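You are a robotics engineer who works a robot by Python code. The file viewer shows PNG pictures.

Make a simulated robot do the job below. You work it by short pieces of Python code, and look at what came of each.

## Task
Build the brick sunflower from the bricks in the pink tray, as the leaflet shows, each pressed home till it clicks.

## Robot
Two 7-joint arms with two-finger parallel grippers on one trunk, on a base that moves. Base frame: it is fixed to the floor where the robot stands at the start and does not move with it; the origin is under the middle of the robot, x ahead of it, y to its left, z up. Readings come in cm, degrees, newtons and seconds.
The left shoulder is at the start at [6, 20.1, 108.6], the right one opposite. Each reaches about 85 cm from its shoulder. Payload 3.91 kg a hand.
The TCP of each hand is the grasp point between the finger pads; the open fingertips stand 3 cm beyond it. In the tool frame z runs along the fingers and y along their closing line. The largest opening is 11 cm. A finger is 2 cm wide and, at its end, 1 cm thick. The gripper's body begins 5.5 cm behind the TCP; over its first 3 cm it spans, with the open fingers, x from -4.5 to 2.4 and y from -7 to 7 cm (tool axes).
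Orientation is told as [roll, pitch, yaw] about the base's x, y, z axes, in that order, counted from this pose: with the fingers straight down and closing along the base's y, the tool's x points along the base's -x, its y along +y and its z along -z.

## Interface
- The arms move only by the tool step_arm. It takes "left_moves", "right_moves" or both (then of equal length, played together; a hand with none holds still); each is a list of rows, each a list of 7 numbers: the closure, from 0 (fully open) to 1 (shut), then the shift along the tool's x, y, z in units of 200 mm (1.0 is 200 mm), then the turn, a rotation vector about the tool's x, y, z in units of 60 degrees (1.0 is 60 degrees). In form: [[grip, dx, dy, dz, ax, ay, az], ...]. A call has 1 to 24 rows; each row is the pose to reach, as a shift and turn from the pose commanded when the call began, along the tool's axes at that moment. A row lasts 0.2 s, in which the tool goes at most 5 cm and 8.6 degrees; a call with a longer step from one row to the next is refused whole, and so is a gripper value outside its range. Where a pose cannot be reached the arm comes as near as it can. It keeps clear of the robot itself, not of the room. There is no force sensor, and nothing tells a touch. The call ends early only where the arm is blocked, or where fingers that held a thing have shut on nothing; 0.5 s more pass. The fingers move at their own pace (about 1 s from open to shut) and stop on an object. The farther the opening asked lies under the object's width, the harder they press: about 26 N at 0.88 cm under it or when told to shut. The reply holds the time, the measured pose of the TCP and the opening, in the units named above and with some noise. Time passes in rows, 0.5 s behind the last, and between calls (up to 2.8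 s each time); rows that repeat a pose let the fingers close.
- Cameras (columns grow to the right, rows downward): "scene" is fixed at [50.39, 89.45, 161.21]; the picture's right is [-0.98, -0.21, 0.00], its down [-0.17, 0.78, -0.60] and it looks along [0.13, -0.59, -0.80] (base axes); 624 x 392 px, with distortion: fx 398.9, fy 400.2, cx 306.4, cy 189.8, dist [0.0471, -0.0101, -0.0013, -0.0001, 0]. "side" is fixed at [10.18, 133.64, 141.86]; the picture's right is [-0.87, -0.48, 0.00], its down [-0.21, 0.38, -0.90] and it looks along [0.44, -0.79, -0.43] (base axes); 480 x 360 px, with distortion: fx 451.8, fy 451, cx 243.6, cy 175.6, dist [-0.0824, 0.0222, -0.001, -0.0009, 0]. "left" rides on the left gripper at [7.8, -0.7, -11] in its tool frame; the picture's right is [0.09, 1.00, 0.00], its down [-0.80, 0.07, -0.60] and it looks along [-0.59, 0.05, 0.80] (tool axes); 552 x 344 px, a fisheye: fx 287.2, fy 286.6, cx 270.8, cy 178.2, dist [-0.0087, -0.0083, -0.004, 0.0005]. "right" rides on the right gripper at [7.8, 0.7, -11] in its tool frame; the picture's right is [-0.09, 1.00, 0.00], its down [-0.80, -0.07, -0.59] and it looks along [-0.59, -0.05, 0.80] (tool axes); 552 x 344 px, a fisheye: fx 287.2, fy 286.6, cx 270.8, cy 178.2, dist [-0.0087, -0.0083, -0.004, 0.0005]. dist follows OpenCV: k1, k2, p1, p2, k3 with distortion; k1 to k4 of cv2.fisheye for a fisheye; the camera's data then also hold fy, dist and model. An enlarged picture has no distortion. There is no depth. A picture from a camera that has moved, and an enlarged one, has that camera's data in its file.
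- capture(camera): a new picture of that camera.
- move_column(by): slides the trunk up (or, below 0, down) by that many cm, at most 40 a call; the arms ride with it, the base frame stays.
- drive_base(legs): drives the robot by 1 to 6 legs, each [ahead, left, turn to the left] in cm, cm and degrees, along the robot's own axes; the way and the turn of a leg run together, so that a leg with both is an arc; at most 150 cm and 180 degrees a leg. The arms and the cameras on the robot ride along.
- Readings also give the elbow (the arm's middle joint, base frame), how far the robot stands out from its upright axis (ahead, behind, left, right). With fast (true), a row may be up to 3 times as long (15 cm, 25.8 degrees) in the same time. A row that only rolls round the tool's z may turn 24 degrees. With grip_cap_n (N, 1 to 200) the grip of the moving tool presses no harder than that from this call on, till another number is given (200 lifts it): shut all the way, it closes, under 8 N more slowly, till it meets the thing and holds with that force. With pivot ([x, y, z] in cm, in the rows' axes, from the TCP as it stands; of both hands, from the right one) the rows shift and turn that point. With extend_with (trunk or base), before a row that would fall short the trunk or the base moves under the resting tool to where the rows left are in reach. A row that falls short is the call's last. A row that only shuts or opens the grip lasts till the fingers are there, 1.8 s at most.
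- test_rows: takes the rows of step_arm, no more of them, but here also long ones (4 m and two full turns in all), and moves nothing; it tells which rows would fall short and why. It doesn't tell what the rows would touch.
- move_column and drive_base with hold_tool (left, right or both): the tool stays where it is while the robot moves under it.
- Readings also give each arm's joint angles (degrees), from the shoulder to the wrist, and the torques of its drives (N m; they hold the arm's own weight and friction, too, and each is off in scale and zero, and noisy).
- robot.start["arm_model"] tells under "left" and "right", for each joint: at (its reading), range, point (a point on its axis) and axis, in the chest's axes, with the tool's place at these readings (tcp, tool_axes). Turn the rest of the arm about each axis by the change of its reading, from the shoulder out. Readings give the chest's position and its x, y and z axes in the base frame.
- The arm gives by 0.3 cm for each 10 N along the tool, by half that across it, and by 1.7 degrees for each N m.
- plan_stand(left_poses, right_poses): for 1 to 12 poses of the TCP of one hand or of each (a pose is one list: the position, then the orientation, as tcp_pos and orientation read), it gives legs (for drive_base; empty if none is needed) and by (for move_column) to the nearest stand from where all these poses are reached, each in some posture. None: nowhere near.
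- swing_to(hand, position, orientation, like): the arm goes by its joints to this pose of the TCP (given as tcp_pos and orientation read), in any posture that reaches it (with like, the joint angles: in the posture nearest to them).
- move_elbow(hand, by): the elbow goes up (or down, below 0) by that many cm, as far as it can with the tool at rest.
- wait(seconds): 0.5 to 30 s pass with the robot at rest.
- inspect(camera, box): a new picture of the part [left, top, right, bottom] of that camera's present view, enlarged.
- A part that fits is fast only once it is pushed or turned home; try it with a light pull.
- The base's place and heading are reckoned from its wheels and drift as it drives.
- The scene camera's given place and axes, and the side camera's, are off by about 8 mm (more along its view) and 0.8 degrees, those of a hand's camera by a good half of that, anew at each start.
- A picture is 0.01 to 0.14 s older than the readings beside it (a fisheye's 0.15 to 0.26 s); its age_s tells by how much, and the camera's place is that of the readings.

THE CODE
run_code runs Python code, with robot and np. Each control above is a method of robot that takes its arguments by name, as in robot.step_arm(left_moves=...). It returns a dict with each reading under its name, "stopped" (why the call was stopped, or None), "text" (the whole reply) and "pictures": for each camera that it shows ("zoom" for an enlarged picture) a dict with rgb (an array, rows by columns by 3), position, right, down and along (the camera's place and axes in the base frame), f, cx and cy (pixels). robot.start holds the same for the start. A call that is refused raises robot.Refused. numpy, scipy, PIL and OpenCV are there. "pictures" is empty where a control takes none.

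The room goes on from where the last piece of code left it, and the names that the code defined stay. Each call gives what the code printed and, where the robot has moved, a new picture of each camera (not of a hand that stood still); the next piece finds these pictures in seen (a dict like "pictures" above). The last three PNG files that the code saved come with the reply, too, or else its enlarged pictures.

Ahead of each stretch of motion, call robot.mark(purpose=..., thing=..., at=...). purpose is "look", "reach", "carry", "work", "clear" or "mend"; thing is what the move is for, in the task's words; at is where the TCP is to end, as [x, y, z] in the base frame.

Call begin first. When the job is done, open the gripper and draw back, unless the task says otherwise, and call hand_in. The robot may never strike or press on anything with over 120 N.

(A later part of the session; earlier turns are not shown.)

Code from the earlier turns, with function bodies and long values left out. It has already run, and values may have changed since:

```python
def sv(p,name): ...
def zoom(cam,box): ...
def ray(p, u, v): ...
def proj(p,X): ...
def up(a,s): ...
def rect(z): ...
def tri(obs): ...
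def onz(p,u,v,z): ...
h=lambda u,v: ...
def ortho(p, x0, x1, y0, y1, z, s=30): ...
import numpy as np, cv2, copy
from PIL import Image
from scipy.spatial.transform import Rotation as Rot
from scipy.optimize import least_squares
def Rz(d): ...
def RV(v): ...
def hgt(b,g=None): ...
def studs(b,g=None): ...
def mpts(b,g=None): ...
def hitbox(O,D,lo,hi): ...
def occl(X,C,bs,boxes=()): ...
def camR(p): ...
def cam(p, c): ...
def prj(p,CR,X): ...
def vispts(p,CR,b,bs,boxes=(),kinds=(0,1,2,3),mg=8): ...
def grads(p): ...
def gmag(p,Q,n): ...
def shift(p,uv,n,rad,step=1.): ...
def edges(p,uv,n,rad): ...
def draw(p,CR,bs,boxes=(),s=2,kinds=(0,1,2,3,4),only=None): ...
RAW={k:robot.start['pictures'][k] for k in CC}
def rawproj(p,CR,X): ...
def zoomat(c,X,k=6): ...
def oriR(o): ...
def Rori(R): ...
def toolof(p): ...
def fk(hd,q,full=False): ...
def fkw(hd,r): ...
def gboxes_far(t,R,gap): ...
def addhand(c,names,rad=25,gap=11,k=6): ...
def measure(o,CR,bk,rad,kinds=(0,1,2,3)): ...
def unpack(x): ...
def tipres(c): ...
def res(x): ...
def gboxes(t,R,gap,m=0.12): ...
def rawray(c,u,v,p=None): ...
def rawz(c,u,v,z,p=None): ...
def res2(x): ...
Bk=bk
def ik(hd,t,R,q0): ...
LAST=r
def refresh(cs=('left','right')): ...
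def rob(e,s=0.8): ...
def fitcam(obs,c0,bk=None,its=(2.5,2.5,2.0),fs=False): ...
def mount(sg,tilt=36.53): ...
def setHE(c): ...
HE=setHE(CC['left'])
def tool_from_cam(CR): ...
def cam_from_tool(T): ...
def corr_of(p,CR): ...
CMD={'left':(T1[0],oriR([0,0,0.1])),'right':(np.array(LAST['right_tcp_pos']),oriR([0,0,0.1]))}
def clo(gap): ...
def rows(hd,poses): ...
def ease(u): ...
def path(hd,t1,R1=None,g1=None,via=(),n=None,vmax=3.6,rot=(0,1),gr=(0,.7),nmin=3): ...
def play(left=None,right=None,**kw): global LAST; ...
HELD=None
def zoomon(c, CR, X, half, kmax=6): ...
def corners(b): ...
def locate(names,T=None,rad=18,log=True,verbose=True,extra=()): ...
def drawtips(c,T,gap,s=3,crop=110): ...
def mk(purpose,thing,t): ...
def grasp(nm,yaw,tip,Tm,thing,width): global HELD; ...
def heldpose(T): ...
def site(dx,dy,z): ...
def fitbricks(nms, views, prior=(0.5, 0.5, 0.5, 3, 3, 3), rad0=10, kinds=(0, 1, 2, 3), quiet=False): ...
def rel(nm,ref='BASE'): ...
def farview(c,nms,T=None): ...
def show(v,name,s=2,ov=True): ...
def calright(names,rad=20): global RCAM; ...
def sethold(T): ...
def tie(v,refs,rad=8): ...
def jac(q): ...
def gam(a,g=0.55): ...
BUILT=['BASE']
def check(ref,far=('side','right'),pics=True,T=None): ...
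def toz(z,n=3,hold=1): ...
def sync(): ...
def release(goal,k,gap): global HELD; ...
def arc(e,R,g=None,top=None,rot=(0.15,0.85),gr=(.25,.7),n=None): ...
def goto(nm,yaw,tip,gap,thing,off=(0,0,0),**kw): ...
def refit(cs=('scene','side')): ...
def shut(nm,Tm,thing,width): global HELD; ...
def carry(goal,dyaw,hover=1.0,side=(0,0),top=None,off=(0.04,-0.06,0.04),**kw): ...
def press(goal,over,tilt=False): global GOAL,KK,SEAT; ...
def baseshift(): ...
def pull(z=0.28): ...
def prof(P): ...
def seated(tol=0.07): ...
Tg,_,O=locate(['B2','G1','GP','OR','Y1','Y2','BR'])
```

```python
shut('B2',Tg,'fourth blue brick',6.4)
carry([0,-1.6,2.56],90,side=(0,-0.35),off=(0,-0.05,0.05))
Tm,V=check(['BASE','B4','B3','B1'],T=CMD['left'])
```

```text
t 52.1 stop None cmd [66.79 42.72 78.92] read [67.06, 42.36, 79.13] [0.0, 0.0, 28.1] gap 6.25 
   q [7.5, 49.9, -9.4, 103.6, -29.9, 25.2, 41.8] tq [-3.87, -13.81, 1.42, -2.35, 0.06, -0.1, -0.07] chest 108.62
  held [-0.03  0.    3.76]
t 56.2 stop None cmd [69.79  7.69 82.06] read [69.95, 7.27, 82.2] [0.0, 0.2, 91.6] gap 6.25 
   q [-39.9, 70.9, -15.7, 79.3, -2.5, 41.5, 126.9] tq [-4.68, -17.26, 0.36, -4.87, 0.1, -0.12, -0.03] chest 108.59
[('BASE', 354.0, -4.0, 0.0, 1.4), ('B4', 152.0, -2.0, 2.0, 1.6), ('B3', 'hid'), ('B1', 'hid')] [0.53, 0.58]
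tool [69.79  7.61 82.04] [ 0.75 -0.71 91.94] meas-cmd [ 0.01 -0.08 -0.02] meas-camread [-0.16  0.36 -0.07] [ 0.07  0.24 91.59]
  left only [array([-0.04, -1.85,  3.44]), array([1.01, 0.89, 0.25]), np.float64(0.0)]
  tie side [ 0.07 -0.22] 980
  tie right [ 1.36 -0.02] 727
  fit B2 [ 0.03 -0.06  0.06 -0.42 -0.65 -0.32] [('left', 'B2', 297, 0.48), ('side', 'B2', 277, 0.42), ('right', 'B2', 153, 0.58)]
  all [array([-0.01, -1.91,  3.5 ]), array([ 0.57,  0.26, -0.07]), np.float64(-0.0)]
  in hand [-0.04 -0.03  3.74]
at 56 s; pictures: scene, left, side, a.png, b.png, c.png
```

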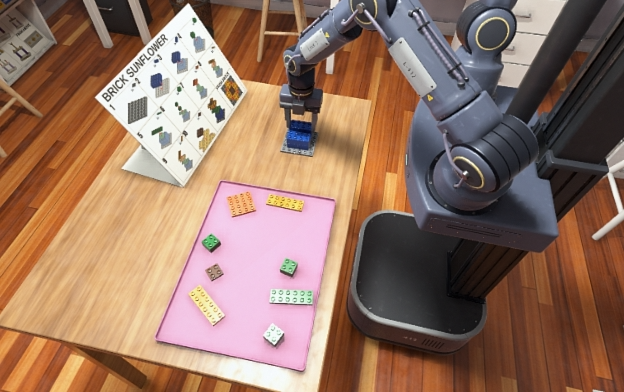

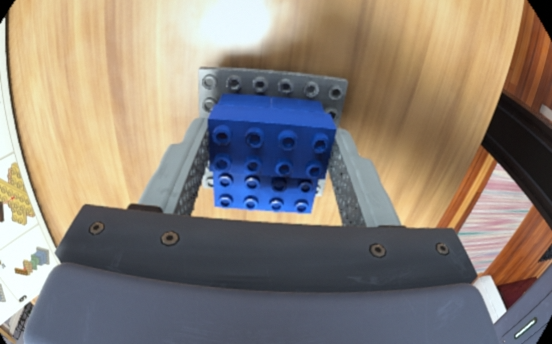

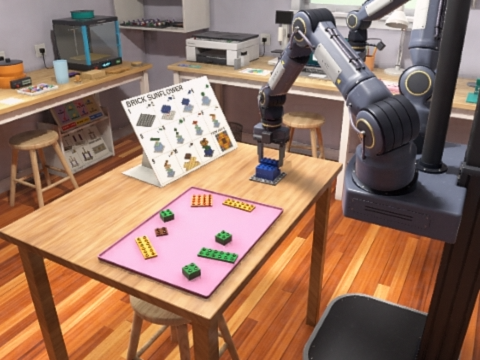

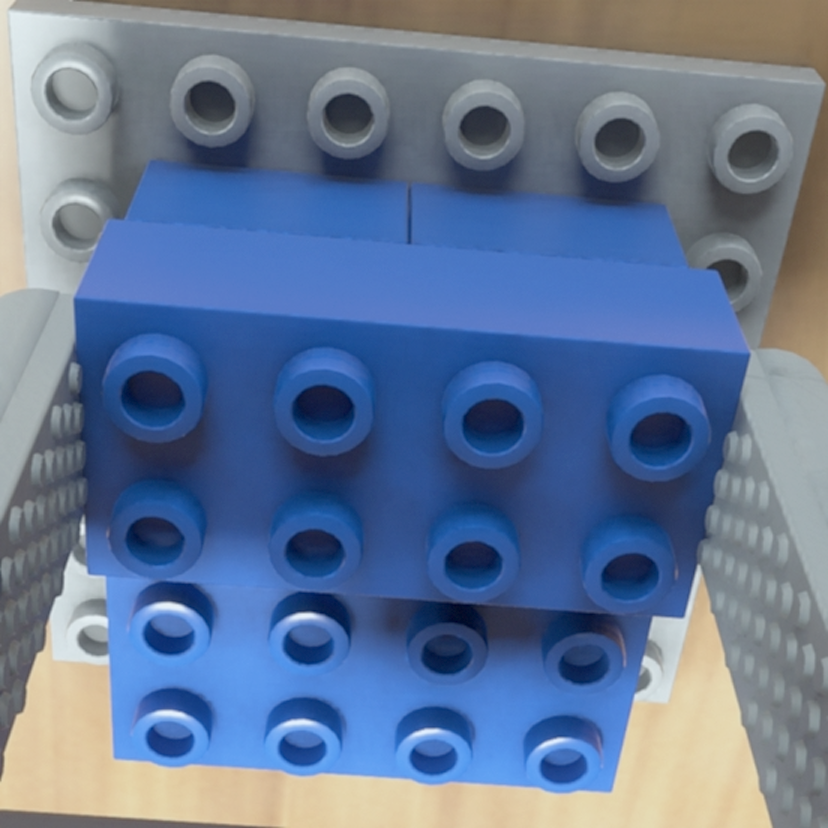

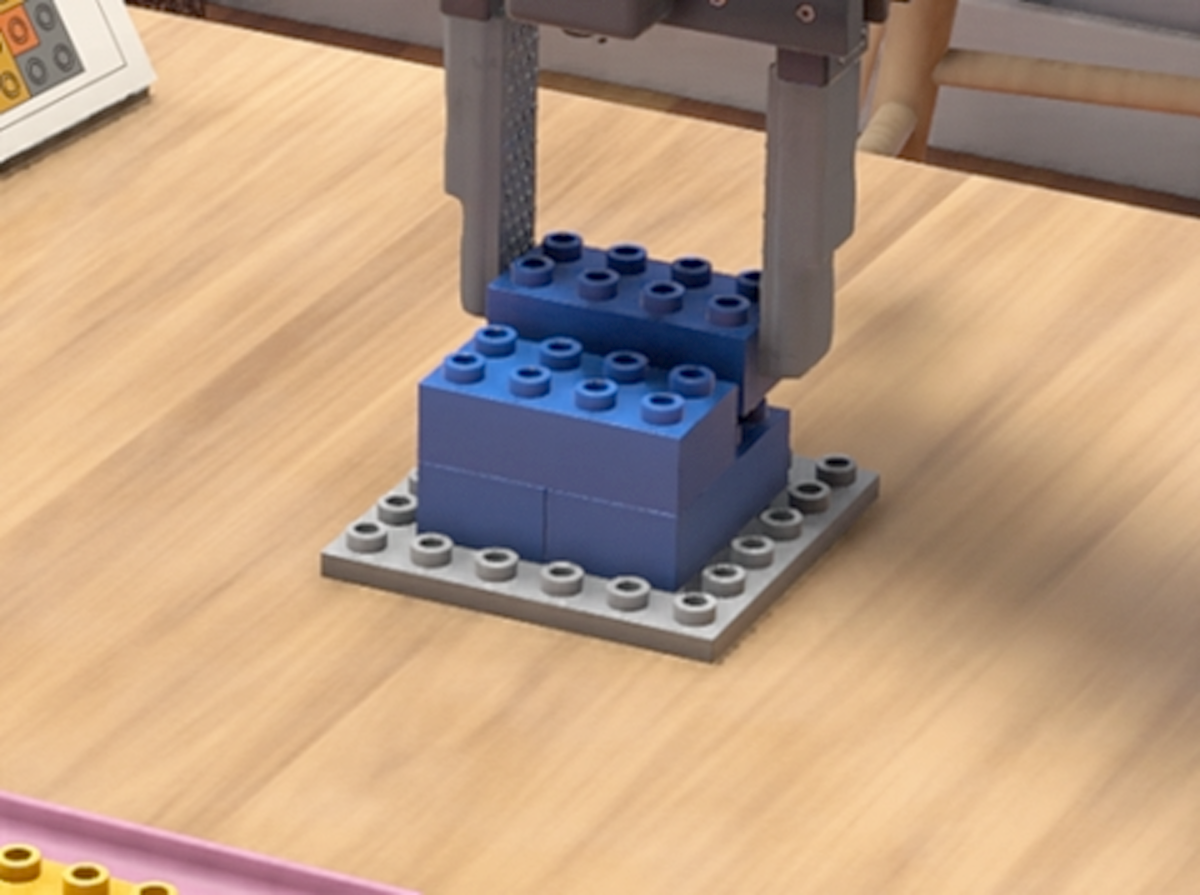

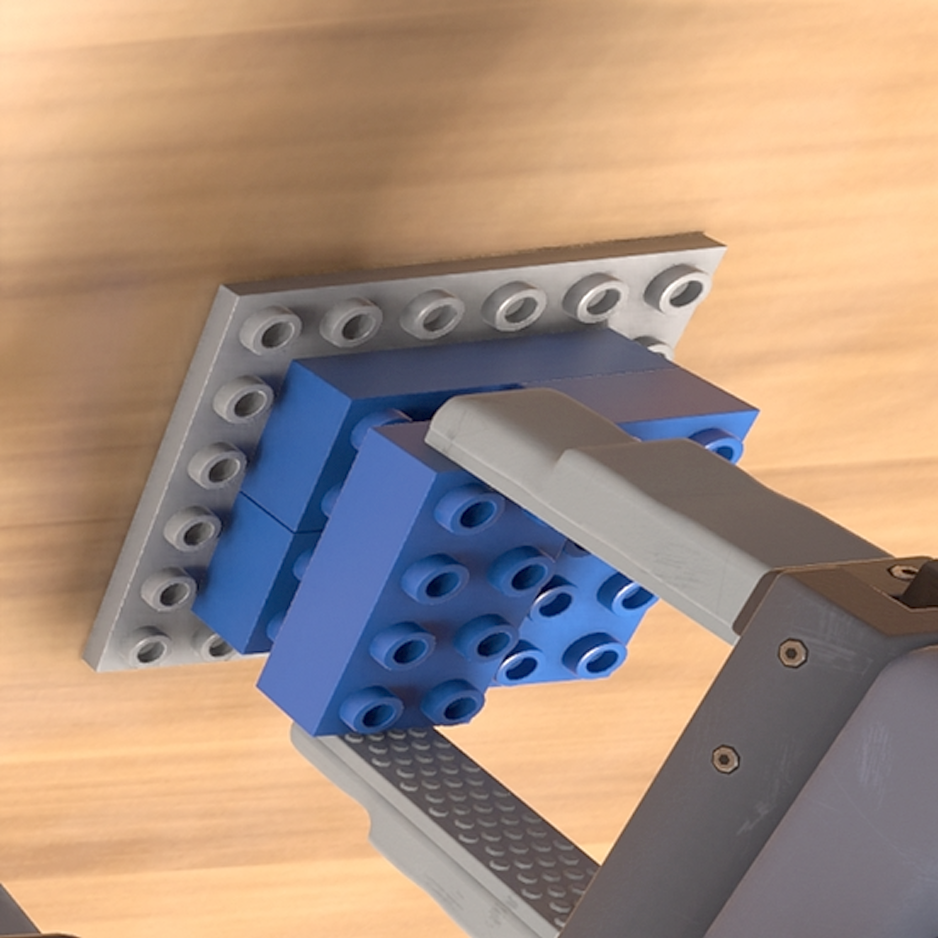

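```python
def fitcam(obs,c0,bk=None,its=(3.,2.5,2.5,2.0),Rp=None):
    bk=bk or Bk;c=np.array(c0[:6])
    MP={o['b']:bk[o['b']]['pos']+mpts(bk[o['b']])[0]@bk[o['b']]['R'].T for o in obs}
    p0=obs[0]['p']
    if p0['cam']=='left': Rp=toolof(p0)[1]@HE[1]
    def f(c):
        out=[]
        for o in obs:
            idx,q,n=o['m'];p=o['p']
            o['e']=((prj(p,cam(p,c),MP[o['b']][idx])-q)*n).sum(1);out.append(rob(o['e']))
        if Rp is not None: out.append(25*np.degrees(Rot.from_matrix(cam(p0,c)[1]@Rp.T).as_rotvec())[:2])
        return np.concatenate(out)
    for i,rad in enumerate(its):
        for o in obs: measure(o,cam(o['p'],c),bk,rad)
        c=least_squares(f,c,x_scale='jac',max_nfev=40).x
    f(c);return c
Tm,V=check(['BASE','B4'],T=(Tm[0],oriR([0.05,0.22,91.8])),far=('side','right','scene'),pics=False)
show(V[0],'a.png');show(V[2],'b.png')
```

```text
[('BASE', 350.0, -4.0, -5.0, 1.4), ('B4', 147.0, -1.0, -4.0, 1.7)] [0.53, 0.57]
tool [69.72  7.71 82.  ] [ 0.08  0.23 91.77] meas-cmd [-0.07  0.03 -0.06] meas-camread [-0.24  0.46 -0.11] [ 0.07  0.24 91.59]
  left only [array([-0.07, -1.81,  3.39]), array([0.08, 0.19, 0.06]), np.float64(0.0)]
  tie side [ 0.07 -0.22] 976
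  tie right [ 1.22 -0.18] 733
  tie scene [0.27 0.02] 1033
  fit B2 [ 0.06 -0.14  0.19 -1.01 -0.34  0.2 ] [('left', 'B2', 220, 0.6), ('side', 'B2', 261, 0.66), ('right', 'B2', 192, 0.97), ('scene', 'B2', 295, 0.35)]
  all [array([-0.01, -1.95,  3.58]), array([-0.94, -0.12,  0.26]), np.float64(0.0)]
  in hand [ 0.04 -0.07  3.62]
at 56 s; pictures: a.png, b.png
```

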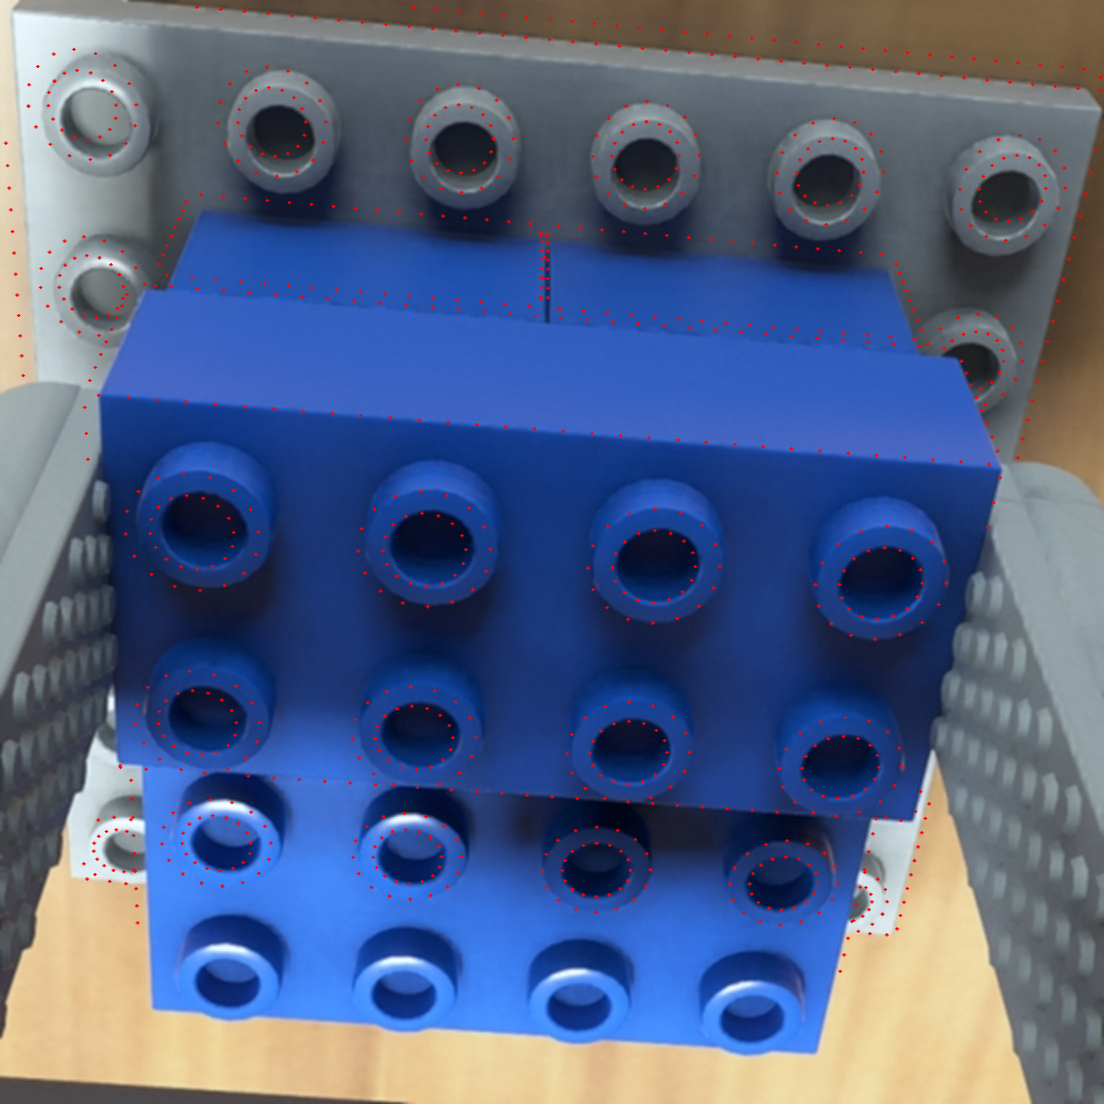

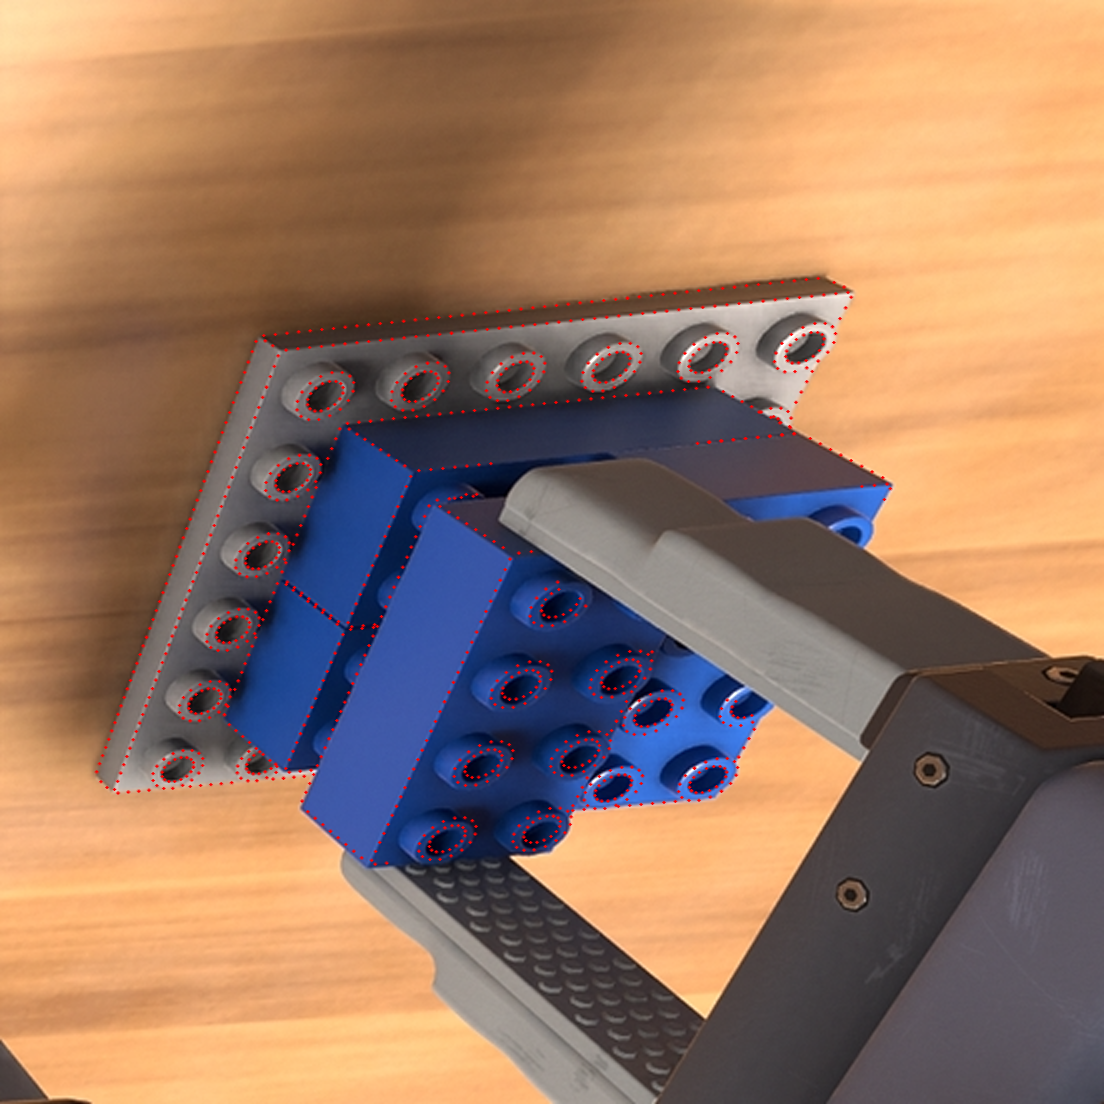

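```python
def coarse3(items,CR,rng=0.36,step=0.04):
    # items: (pic, X(n,3), normals); returns best shift of the points
    best=np.zeros(3)
    for rg,st in ((rng,step),(step*1.5,step/3)):
        s=np.arange(-rg,rg+1e-6,st);D=best+np.stack(np.meshgrid(s,s,s),-1).reshape(-1,3);sc=0;N=0
        for p,X,n,C in items:
            if len(X)>200: k=np.linspace(0,len(X)-1,200).astype(int);X=X[k];n=n[k]
            sc=sc+np.sqrt(gmag(p,prj(p,C,X[:,None]+D[None]),n)).sum(0);N+=len(X)
        best=D[sc.argmax()]
        if rg==rng: q=sc.max()/np.median(sc)
    return best,q
def locate(names,T=None,rad=18,log=True,verbose=True,extra=()):
    refresh(('left',));T=T or CMD['left'];o_=Rori(toolof(RAW['left'])[1])+[0,0,0.13];T=(T[0],oriR(o_));CR=cam_from_tool(T)
    bx=gboxes(*T,LAST['left_finger_gap'],0.25)+list(extra);obs=[];items=[]
    for nm in names:
        b=Bk[nm];z=zoomon('left',CR,corners(b),8)
        if z is None: continue
        idx,uv,n,K=vispts(z,CR,b,list(Bk.values()),bx)
        if len(idx)<15: continue
        obs.append(dict(p=z,b=nm,s=None,bx=bx));items.append((z,b['pos']+mpts(b)[0][idx]@b['R'].T,n,CR))
    d,q=coarse3(items,CR);T=(T[0]-d,T[1]);CR=cam_from_tool(T)
    if HELD: heldpose(T)
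    for o in obs: o['bx']=gboxes(*T,LAST['left_finger_gap'],0.15)
    c=fitcam(obs,corr_of(RAW['left'],CR));CR=cam(RAW['left'],c);Tm=tool_from_cam(CR)
    print('  q',round(q,2),[(o['b'],len(o['e']),round(float(np.median(abs(o['e']))),2)) for o in obs if len(o['e'])])
    print('tool',np.round(Tm[0],2),np.round(Rori(Tm[1]),2),'meas-cmd',np.round(Tm[0]-CMD['left'][0],2),'meas-camread',np.round(Tm[0]-toolof(RAW['left'])[0],2),np.round(Rori(toolof(RAW['left'])[1]),2))
    return Tm,CR,obs
def gboxes(t,R,gap,m=0.12):
    g=gap/2
    return [(t,R,[-1-m,g-m,-6],[1+m,g+1.1+m,3+m]),(t,R,[-1-m,-g-1.1-m,-6],[1+m,-g+m,3+m]),
            (t,R,[-1.1-m,g-m,-6],[1.1+m,g+1.6+m,1+m]),(t,R,[-1.1-m,-g-1.6-m,-6],[1.1+m,-g+m,1+m]),
            (t,R,[-1.4-m,g-m,-7],[1.4+m,g+1.7+m,-3.6]),(t,R,[-1.4-m,-g-1.7-m,-7],[1.4+m,-g+m,-3.6]),
            (t,R,[-2.2,-5.3,-8.5],[2.2,5.3,-5.05])]
HELD['t']=np.array([-0.03,0,3.76]);HELD['R']=oriR([0,0,28.19]).T@Rz(28.19-90)
Tm,V=check(['BASE','B4','B3','B1'],T=CMD['left'],far=('side','right','scene'),pics=False)
show(V[0],'a.png');show(V[2],'b.png')
```

```text
q 2.34 [('BASE', 357, 0.52), ('B4', 292, 0.31), ('B3', 16, 0.12), ('B1', 16, 0.26)]
tool [69.77  7.48 82.29] [ 0.03  0.27 91.78] meas-cmd [-0.02 -0.21  0.24] meas-camread [-0.19  0.23  0.18] [ 0.07  0.24 91.59]
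  left only [array([-0.02, -2.04,  3.68]), array([0.04, 0.14, 0.05]), np.float64(0.0)]
  tie side [ 0.06 -0.27] 987
  tie right [ 1.09 -0.2 ] 733
  tie scene [-0.17  0.19] 1060
  fit B2 [ 0.01  0.1  -0.14  0.49 -0.15 -0.05] [('left', 'B2', 269, 0.56), ('side', 'B2', 275, 0.51), ('right', 'B2', 157, 0.79), ('scene', 'B2', 291, 0.36)]
  all [array([-0.01, -1.94,  3.54]), array([ 0.53, -0.03,  0.  ]), np.float64(0.0)]
  in hand [-0.21 -0.02  3.96]
at 56 s; pictures: a.png, b.png
```

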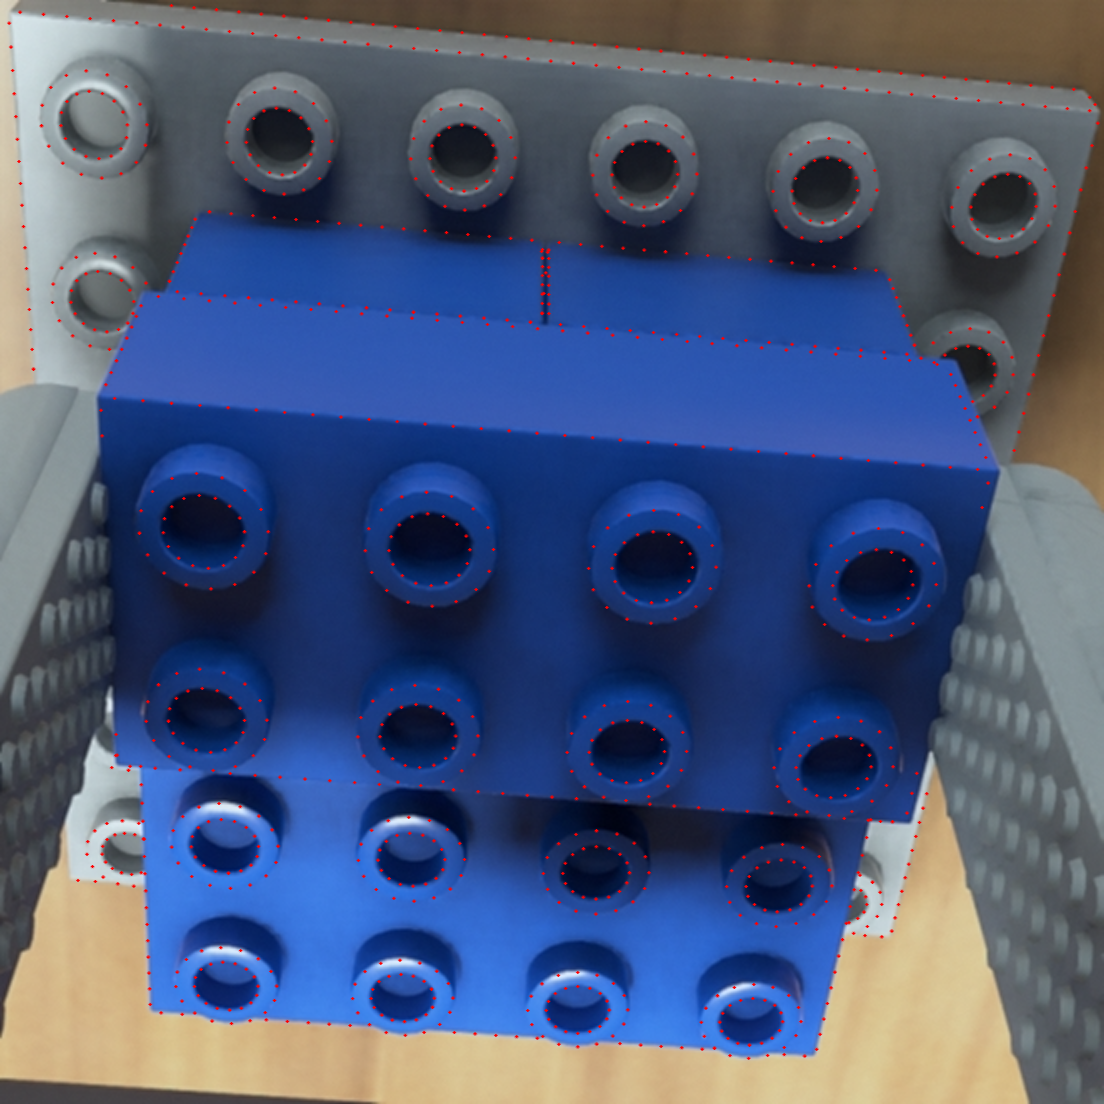

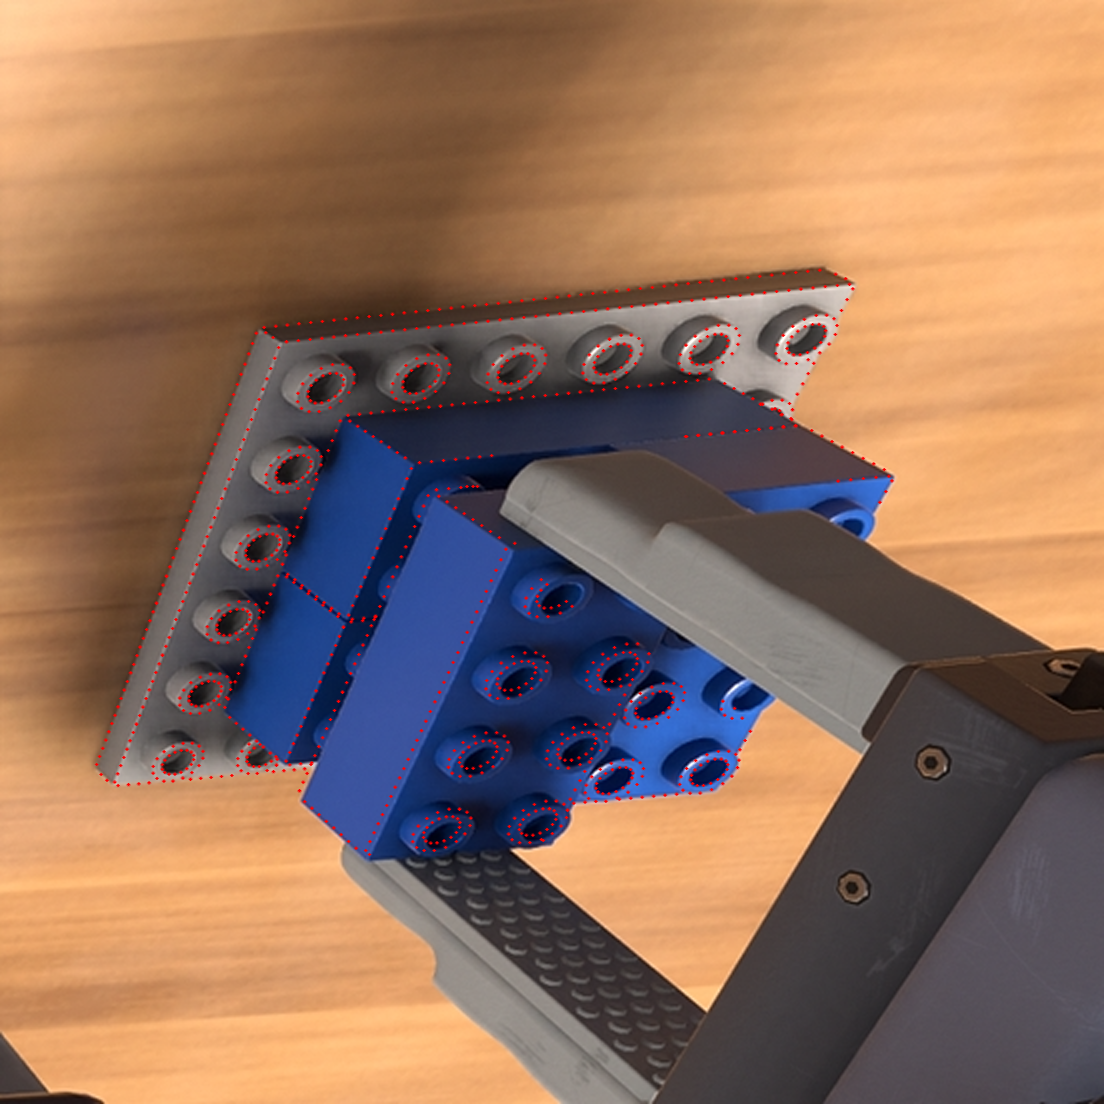

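```python
HELD['t']=np.array([-0.03,0,3.76]);HELD['R']=oriR([0,0,28.19]).T@Rz(28.19-90);heldpose(Tm)
fitbricks(['B2'],V[:1]);fitbricks(['B2'],V[:1]);print(rel('B2'));sethold(Tm)
for v in V[1:]:
    print(v[0]['age_s']);tie(v,['B2']);tie(v,['B4']);tie(v,['BASE'])
show(V[1],'a.png',3);show(V[3],'b.png',2.5);show(V[2],'c.png')
```

```text
fit B2 [ 0.    0.07 -0.06  0.31  0.11  0.05] [('left', 'B2', 314, 0.35)]
  fit B2 [-0.  0. -0.  0.  0.  0.] [('left', 'B2', 314, 0.35)]
(array([-0.02289031, -2.04478588,  3.68024182]), array([0.04475991, 0.13679184, 0.05435798]), np.float64(0.0))
  in hand [-0.1  -0.01  3.82]
0.024
  tie side [-1.07  3.32] 284
  tie side [-0.04 -0.02] 350
  tie side [ 0.04 -0.06] 517
0.221
  tie right [1.46 0.96] 271
  tie right [-0.49  0.13] 129
  tie right [ 0.06 -0.1 ] 503
0.048
  tie scene [-1.05  3.02] 312
  tie scene [-0.09 -0.01] 363
  tie scene [ 0.04 -0.04] 598
at 56 s; pictures: a.png, b.png, c.png
```

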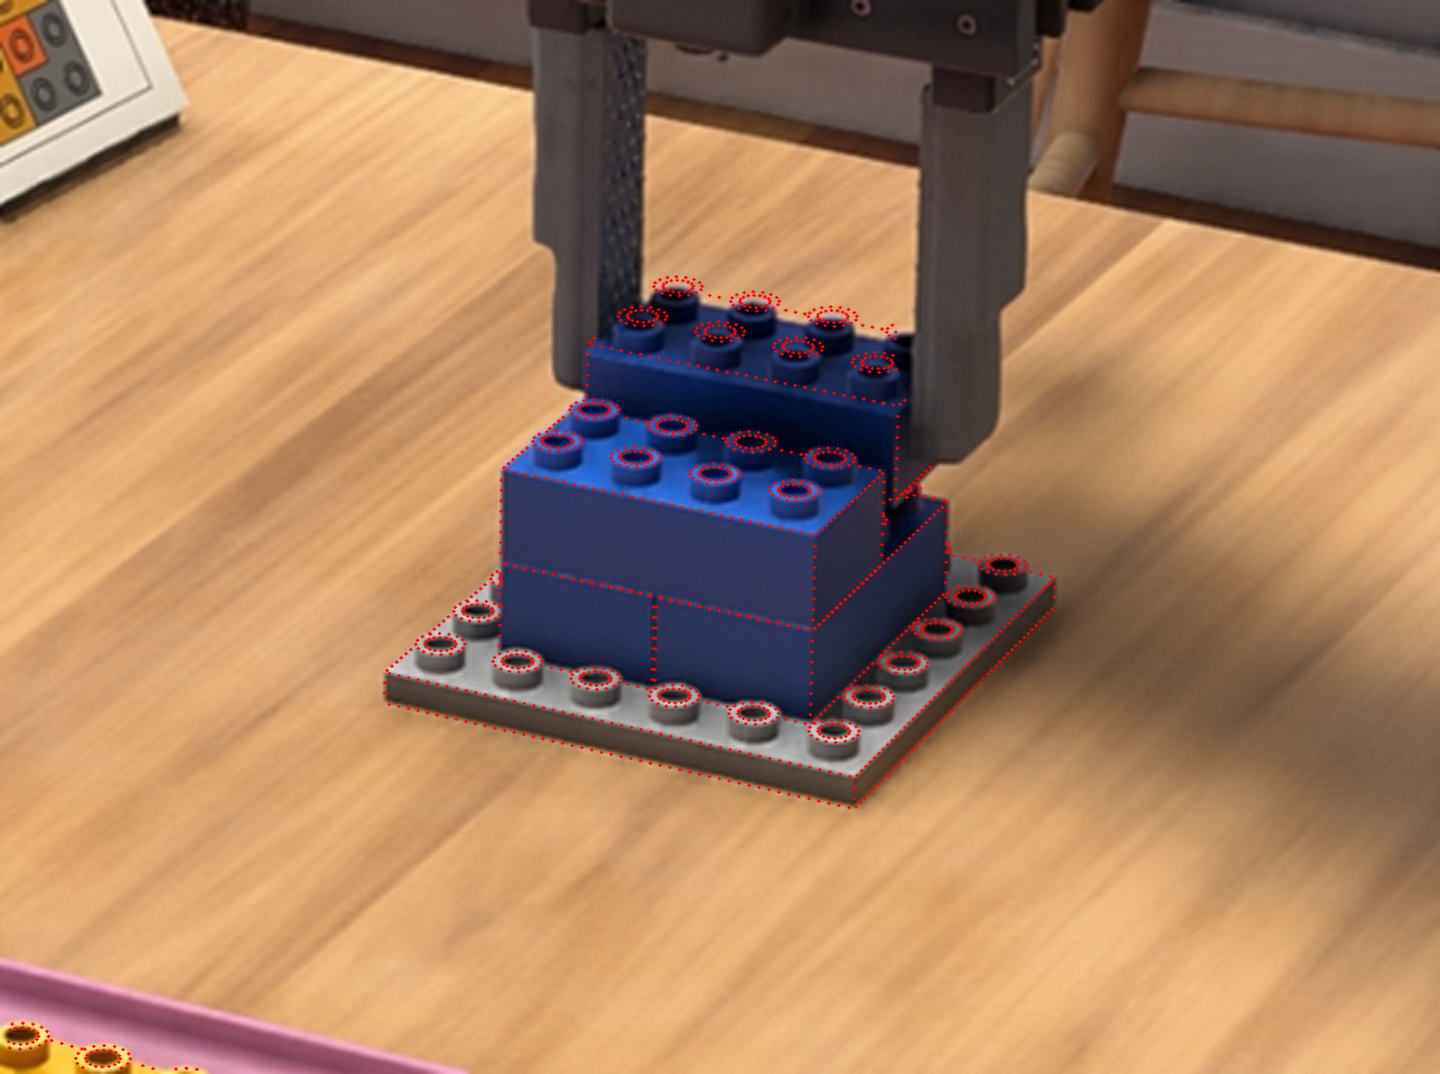

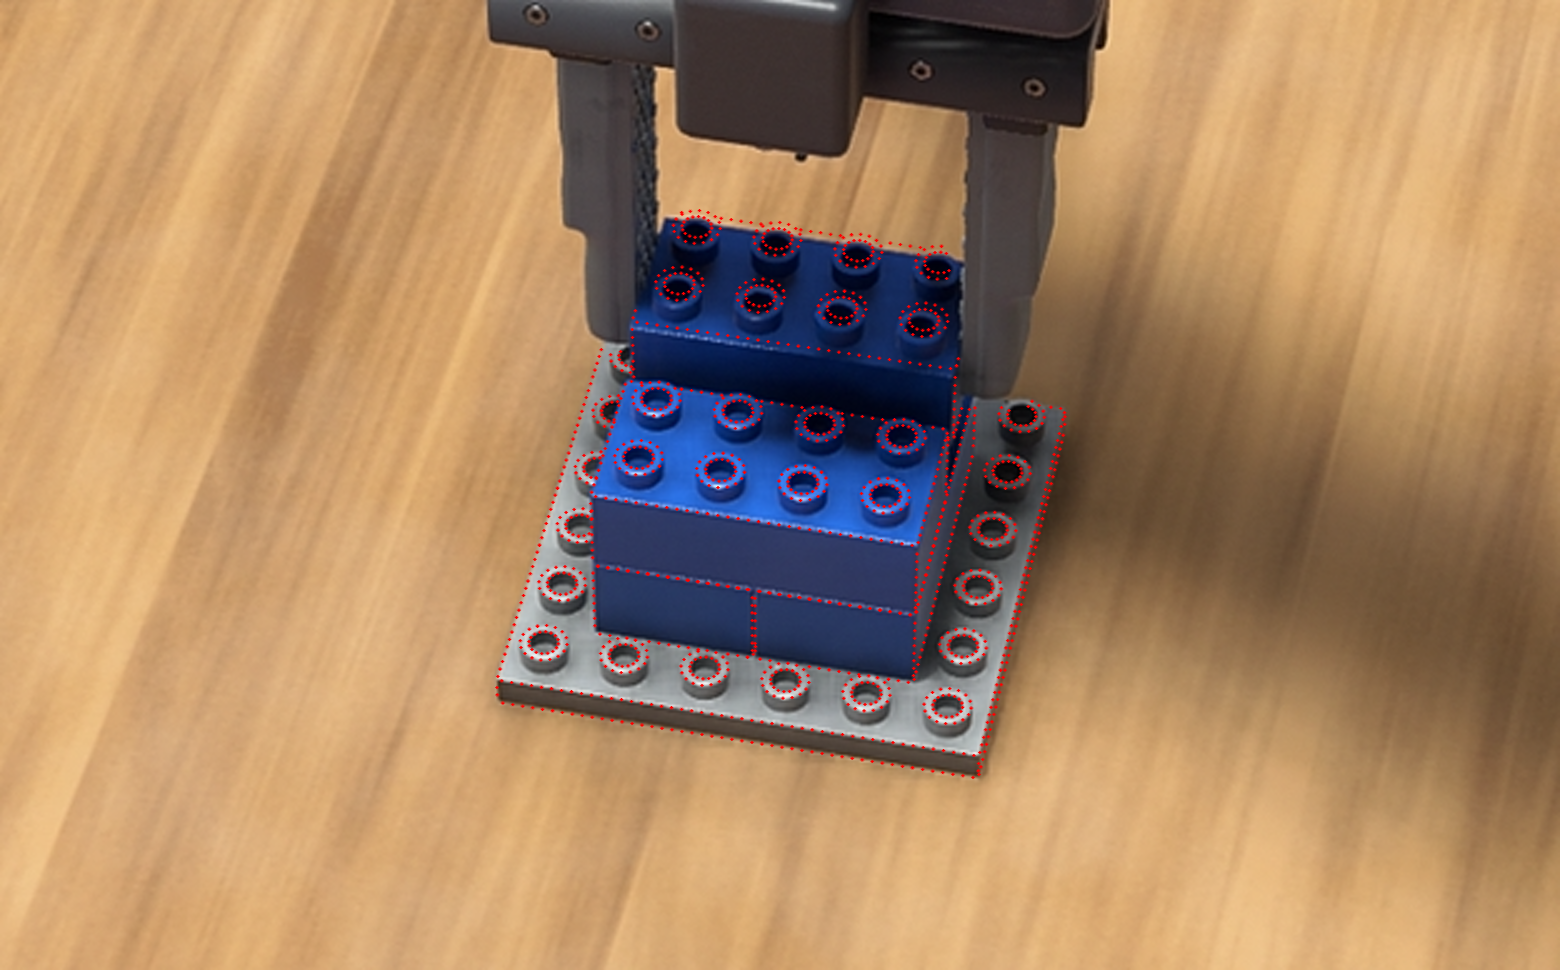

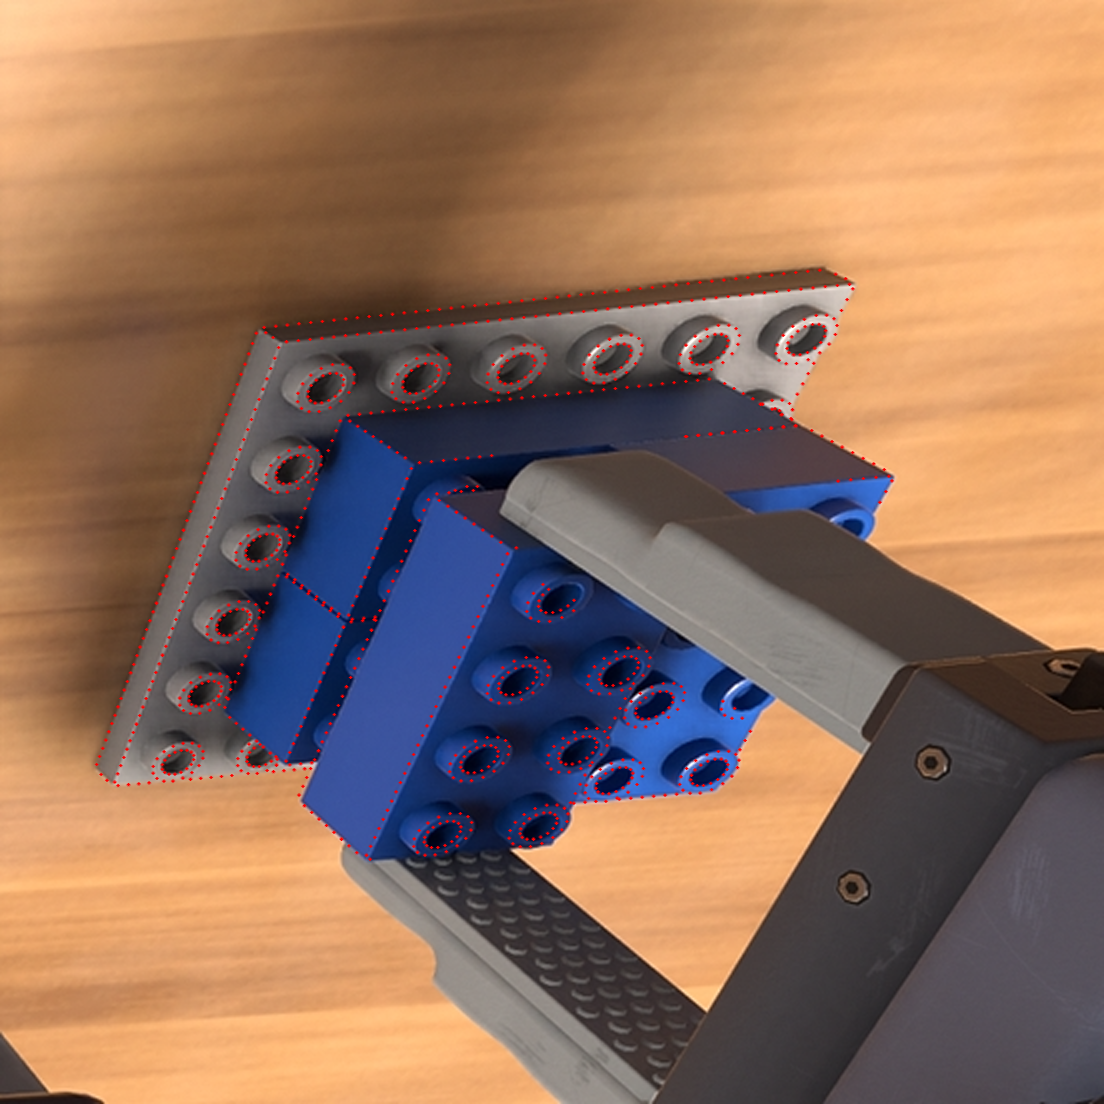

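```python
fitbricks(['B2'],[V[1],V[3]],prior=(.1,.1,.1,.1,.1,.3));print(rel('B2'))
Bk['B2']['pos']=site(-0.01,-1.97,3.56)
press([0,-1.6,2.56],1.25)
Tm,V=check(['BASE','B4','B3','B1'],far=('side','right','scene'))
```

```text
fit B2 [ 0.05  0.   -0.21 -0.04 -0.   -0.07] [('side', 'B2', 280, 0.45), ('scene', 'B2', 290, 0.18)]
(array([ 0.0274408 , -2.04289631,  3.47208329]), array([ 0.00614103,  0.13624796, -0.01150856]), np.float64(-0.0))
t 58.3 stop None cmd [69.79  8.06 79.81] read [70.03, 7.72, 81.23] [0.0, 0.2, 91.5] gap 6.26 
   q [-39.2, 72.2, -15.8, 79.1, -2.4, 40.4, 126.4] tq [-1.45, -4.9, 0.8, -1.03, 0.27, -1.31, -0.03] chest 108.66
  q 2.41 [('BASE', 365, 0.55), ('B4', 218, 0.33), ('B3', 29, 0.49), ('B1', 29, 0.46)]
tool [69.77  7.93 81.13] [-0.06  0.23 91.79] meas-cmd [-0.01 -0.12  1.33] meas-camread [-0.24  0.3   0.  ] [-0.01  0.22 91.61]
  left only [array([ 0.  , -1.6 ,  2.57]), array([0.08, 0.02, 0.02]), np.float64(0.0)]
  tie side [-0.06 -0.2 ] 960
  tie right [-1.46  1.69] 730
  tie scene [-0.36  0.04] 996
  fit B2 [-0.   -0.   -0.   -0.03  0.09  0.03] [('left', 'B2', 321, 0.34), ('side', 'B2', 249, 0.53), ('right', 'B2', 262, 0.44), ('scene', 'B2', 268, 0.19)]
  all [array([-0.  , -1.6 ,  2.56]), array([0.05, 0.1 , 0.05]), np.float64(0.0)]
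  in hand [-0.09 -0.    3.78]
at 58 s; pictures: scene, left, side, a.png, b.png, c.png
```

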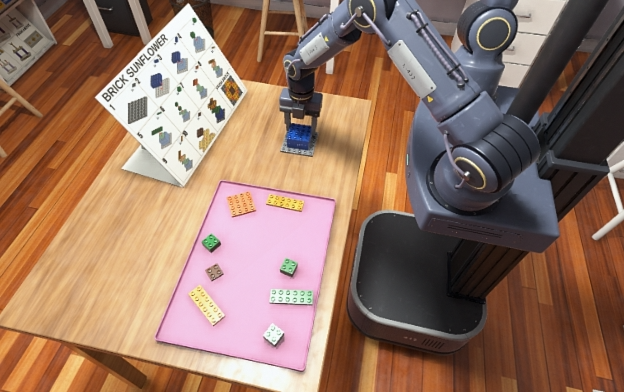

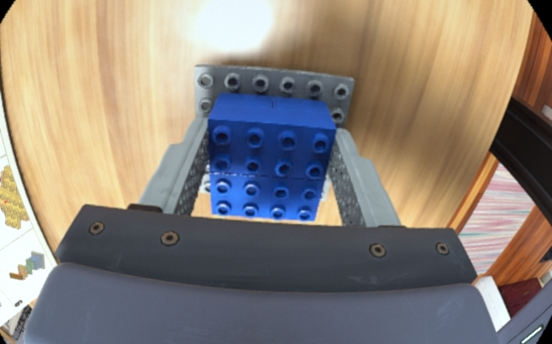

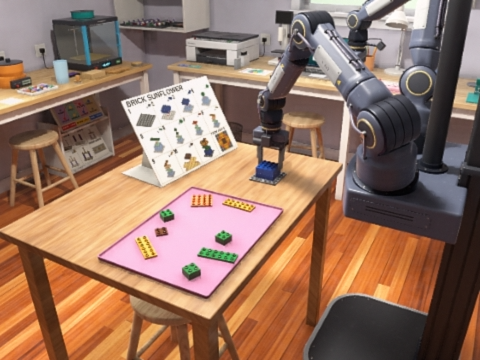

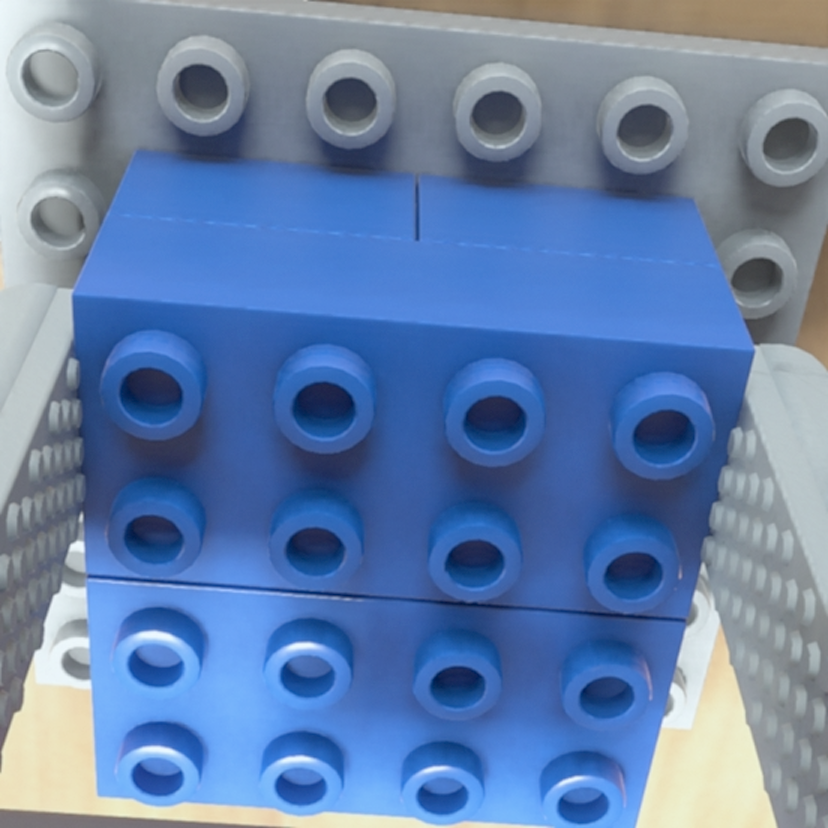

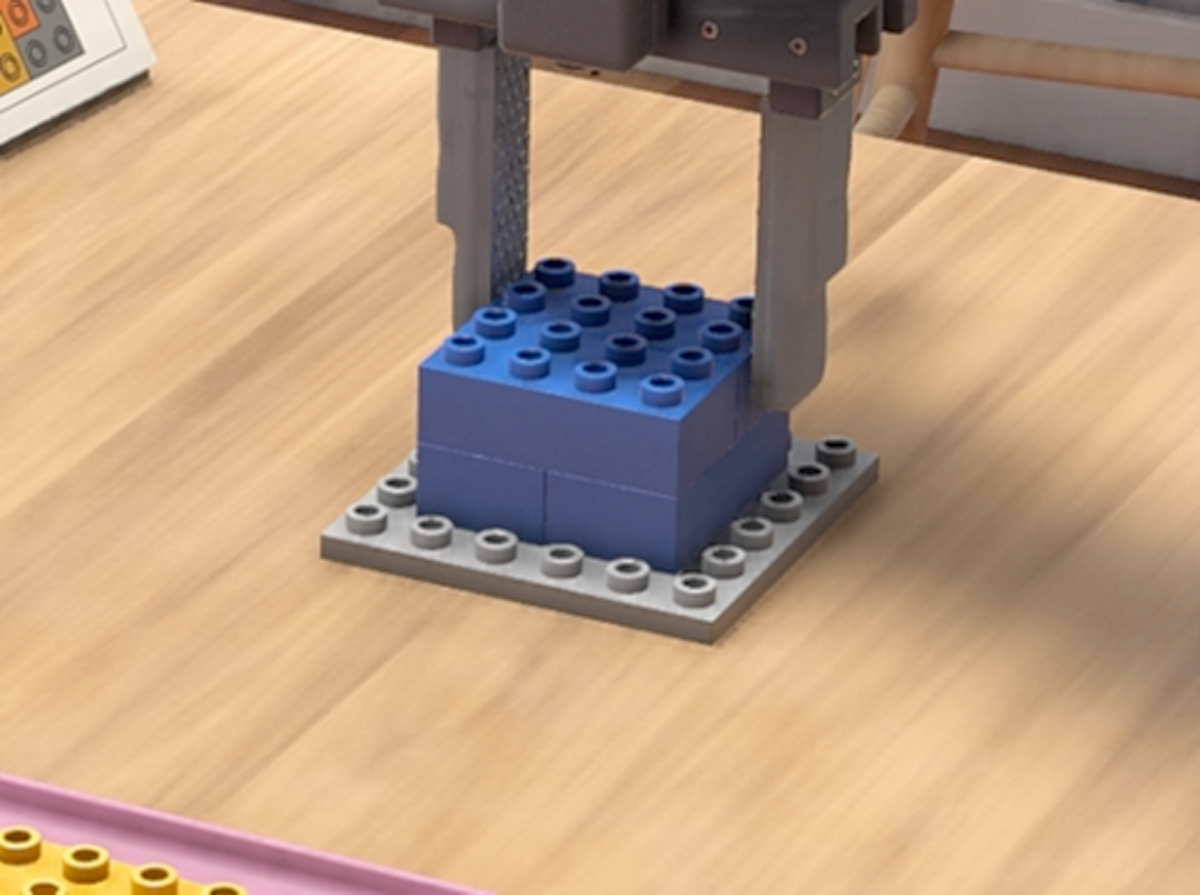

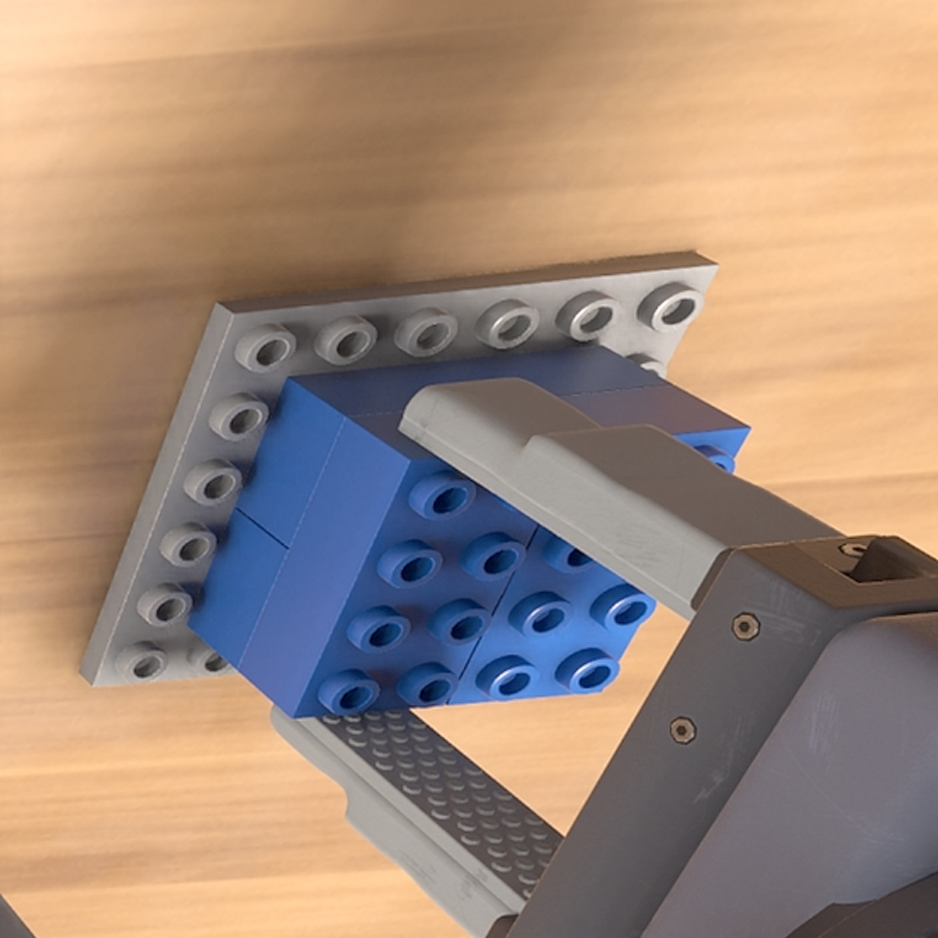

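```python
def arc(e,R,g=None,top=None,rot=(0.15,0.85),gr=(.25,.7),n=None):
    t0=CMD['left'][0];zt=top or max(e[2],t0[2])+9
    kw=dict(via=[[*t0[:2],(t0[2]+3*zt)/4],[*t0[:2],zt],[*e[:2],zt],[*e[:2],(e[2]+3*zt)/4]],rot=rot,gr=gr)
    P=path('left',e,R,g,n=n,**kw)
    if len(P)==24 and n is None: P=path('left',e,R,g,n=23,**kw)
    return (P+[P[-1]])[:24]
seated();pull(0.34)
release(GOAL,KK,7.8)
goto('G1',Bk['G1']['yaw']+90,0.75,5.0,'first green 2x2 brick',off=(0,0,0.03))
Tg,_,O=locate(['G1','GP','OR','Y1','Y2','BR','G2'])
```

```text
tie side [ 0.   -0.31] 490
t 59.3 stop None cmd [69.79  8.06 81.4 ] read [70.05, 7.79, 81.55] [0.0, 0.2, 91.5] gap 6.25 
   q [-38.8, 71.2, -14.9, 79.7, -3.9, 40.6, 127.3] tq [-4.6, -16.79, 0.36, -4.7, 0.05, -0.13, 0.04] chest 108.59
  tie side [-0.76 -5.87] 517
plate rose 0.35
t 60.5 stop None cmd [69.79  8.06 81.  ] read [69.93, 7.59, 81.07] [0.1, 0.2, 91.5] gap 7.77 
   q [-38.7, 71.7, -14.9, 79.5, -3.8, 40.4, 127.3] tq [-5.03, -16.62, 0.21, -5.03, 0.07, 0.0, 0.01] chest 108.6
t 65.2 stop None cmd [62.68 50.07 78.94] read [62.94, 49.84, 79.1] [0.3, 0.3, 79.4] gap 5.14 
   q [12.6, 46.0, -17.8, 107.2, -15.6, 20.7, 69.4] tq [-4.33, -13.47, 0.46, -2.72, 0.08, -0.13, 0.02] chest 108.67
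  q 3.07 [('G1', 182, 0.43), ('GP', 32, 0.47), ('OR', 181, 0.15), ('BR', 103, 0.19), ('G2', 143, 0.37)]
tool [62.65 50.04 79.13] [ 0.24  0.23 79.59] meas-cmd [-0.03 -0.03  0.19] meas-camread [-0.3   0.16  0.09] [ 0.27  0.26 79.49]
at 65 s; pictures: scene, left, side, pull.png
```

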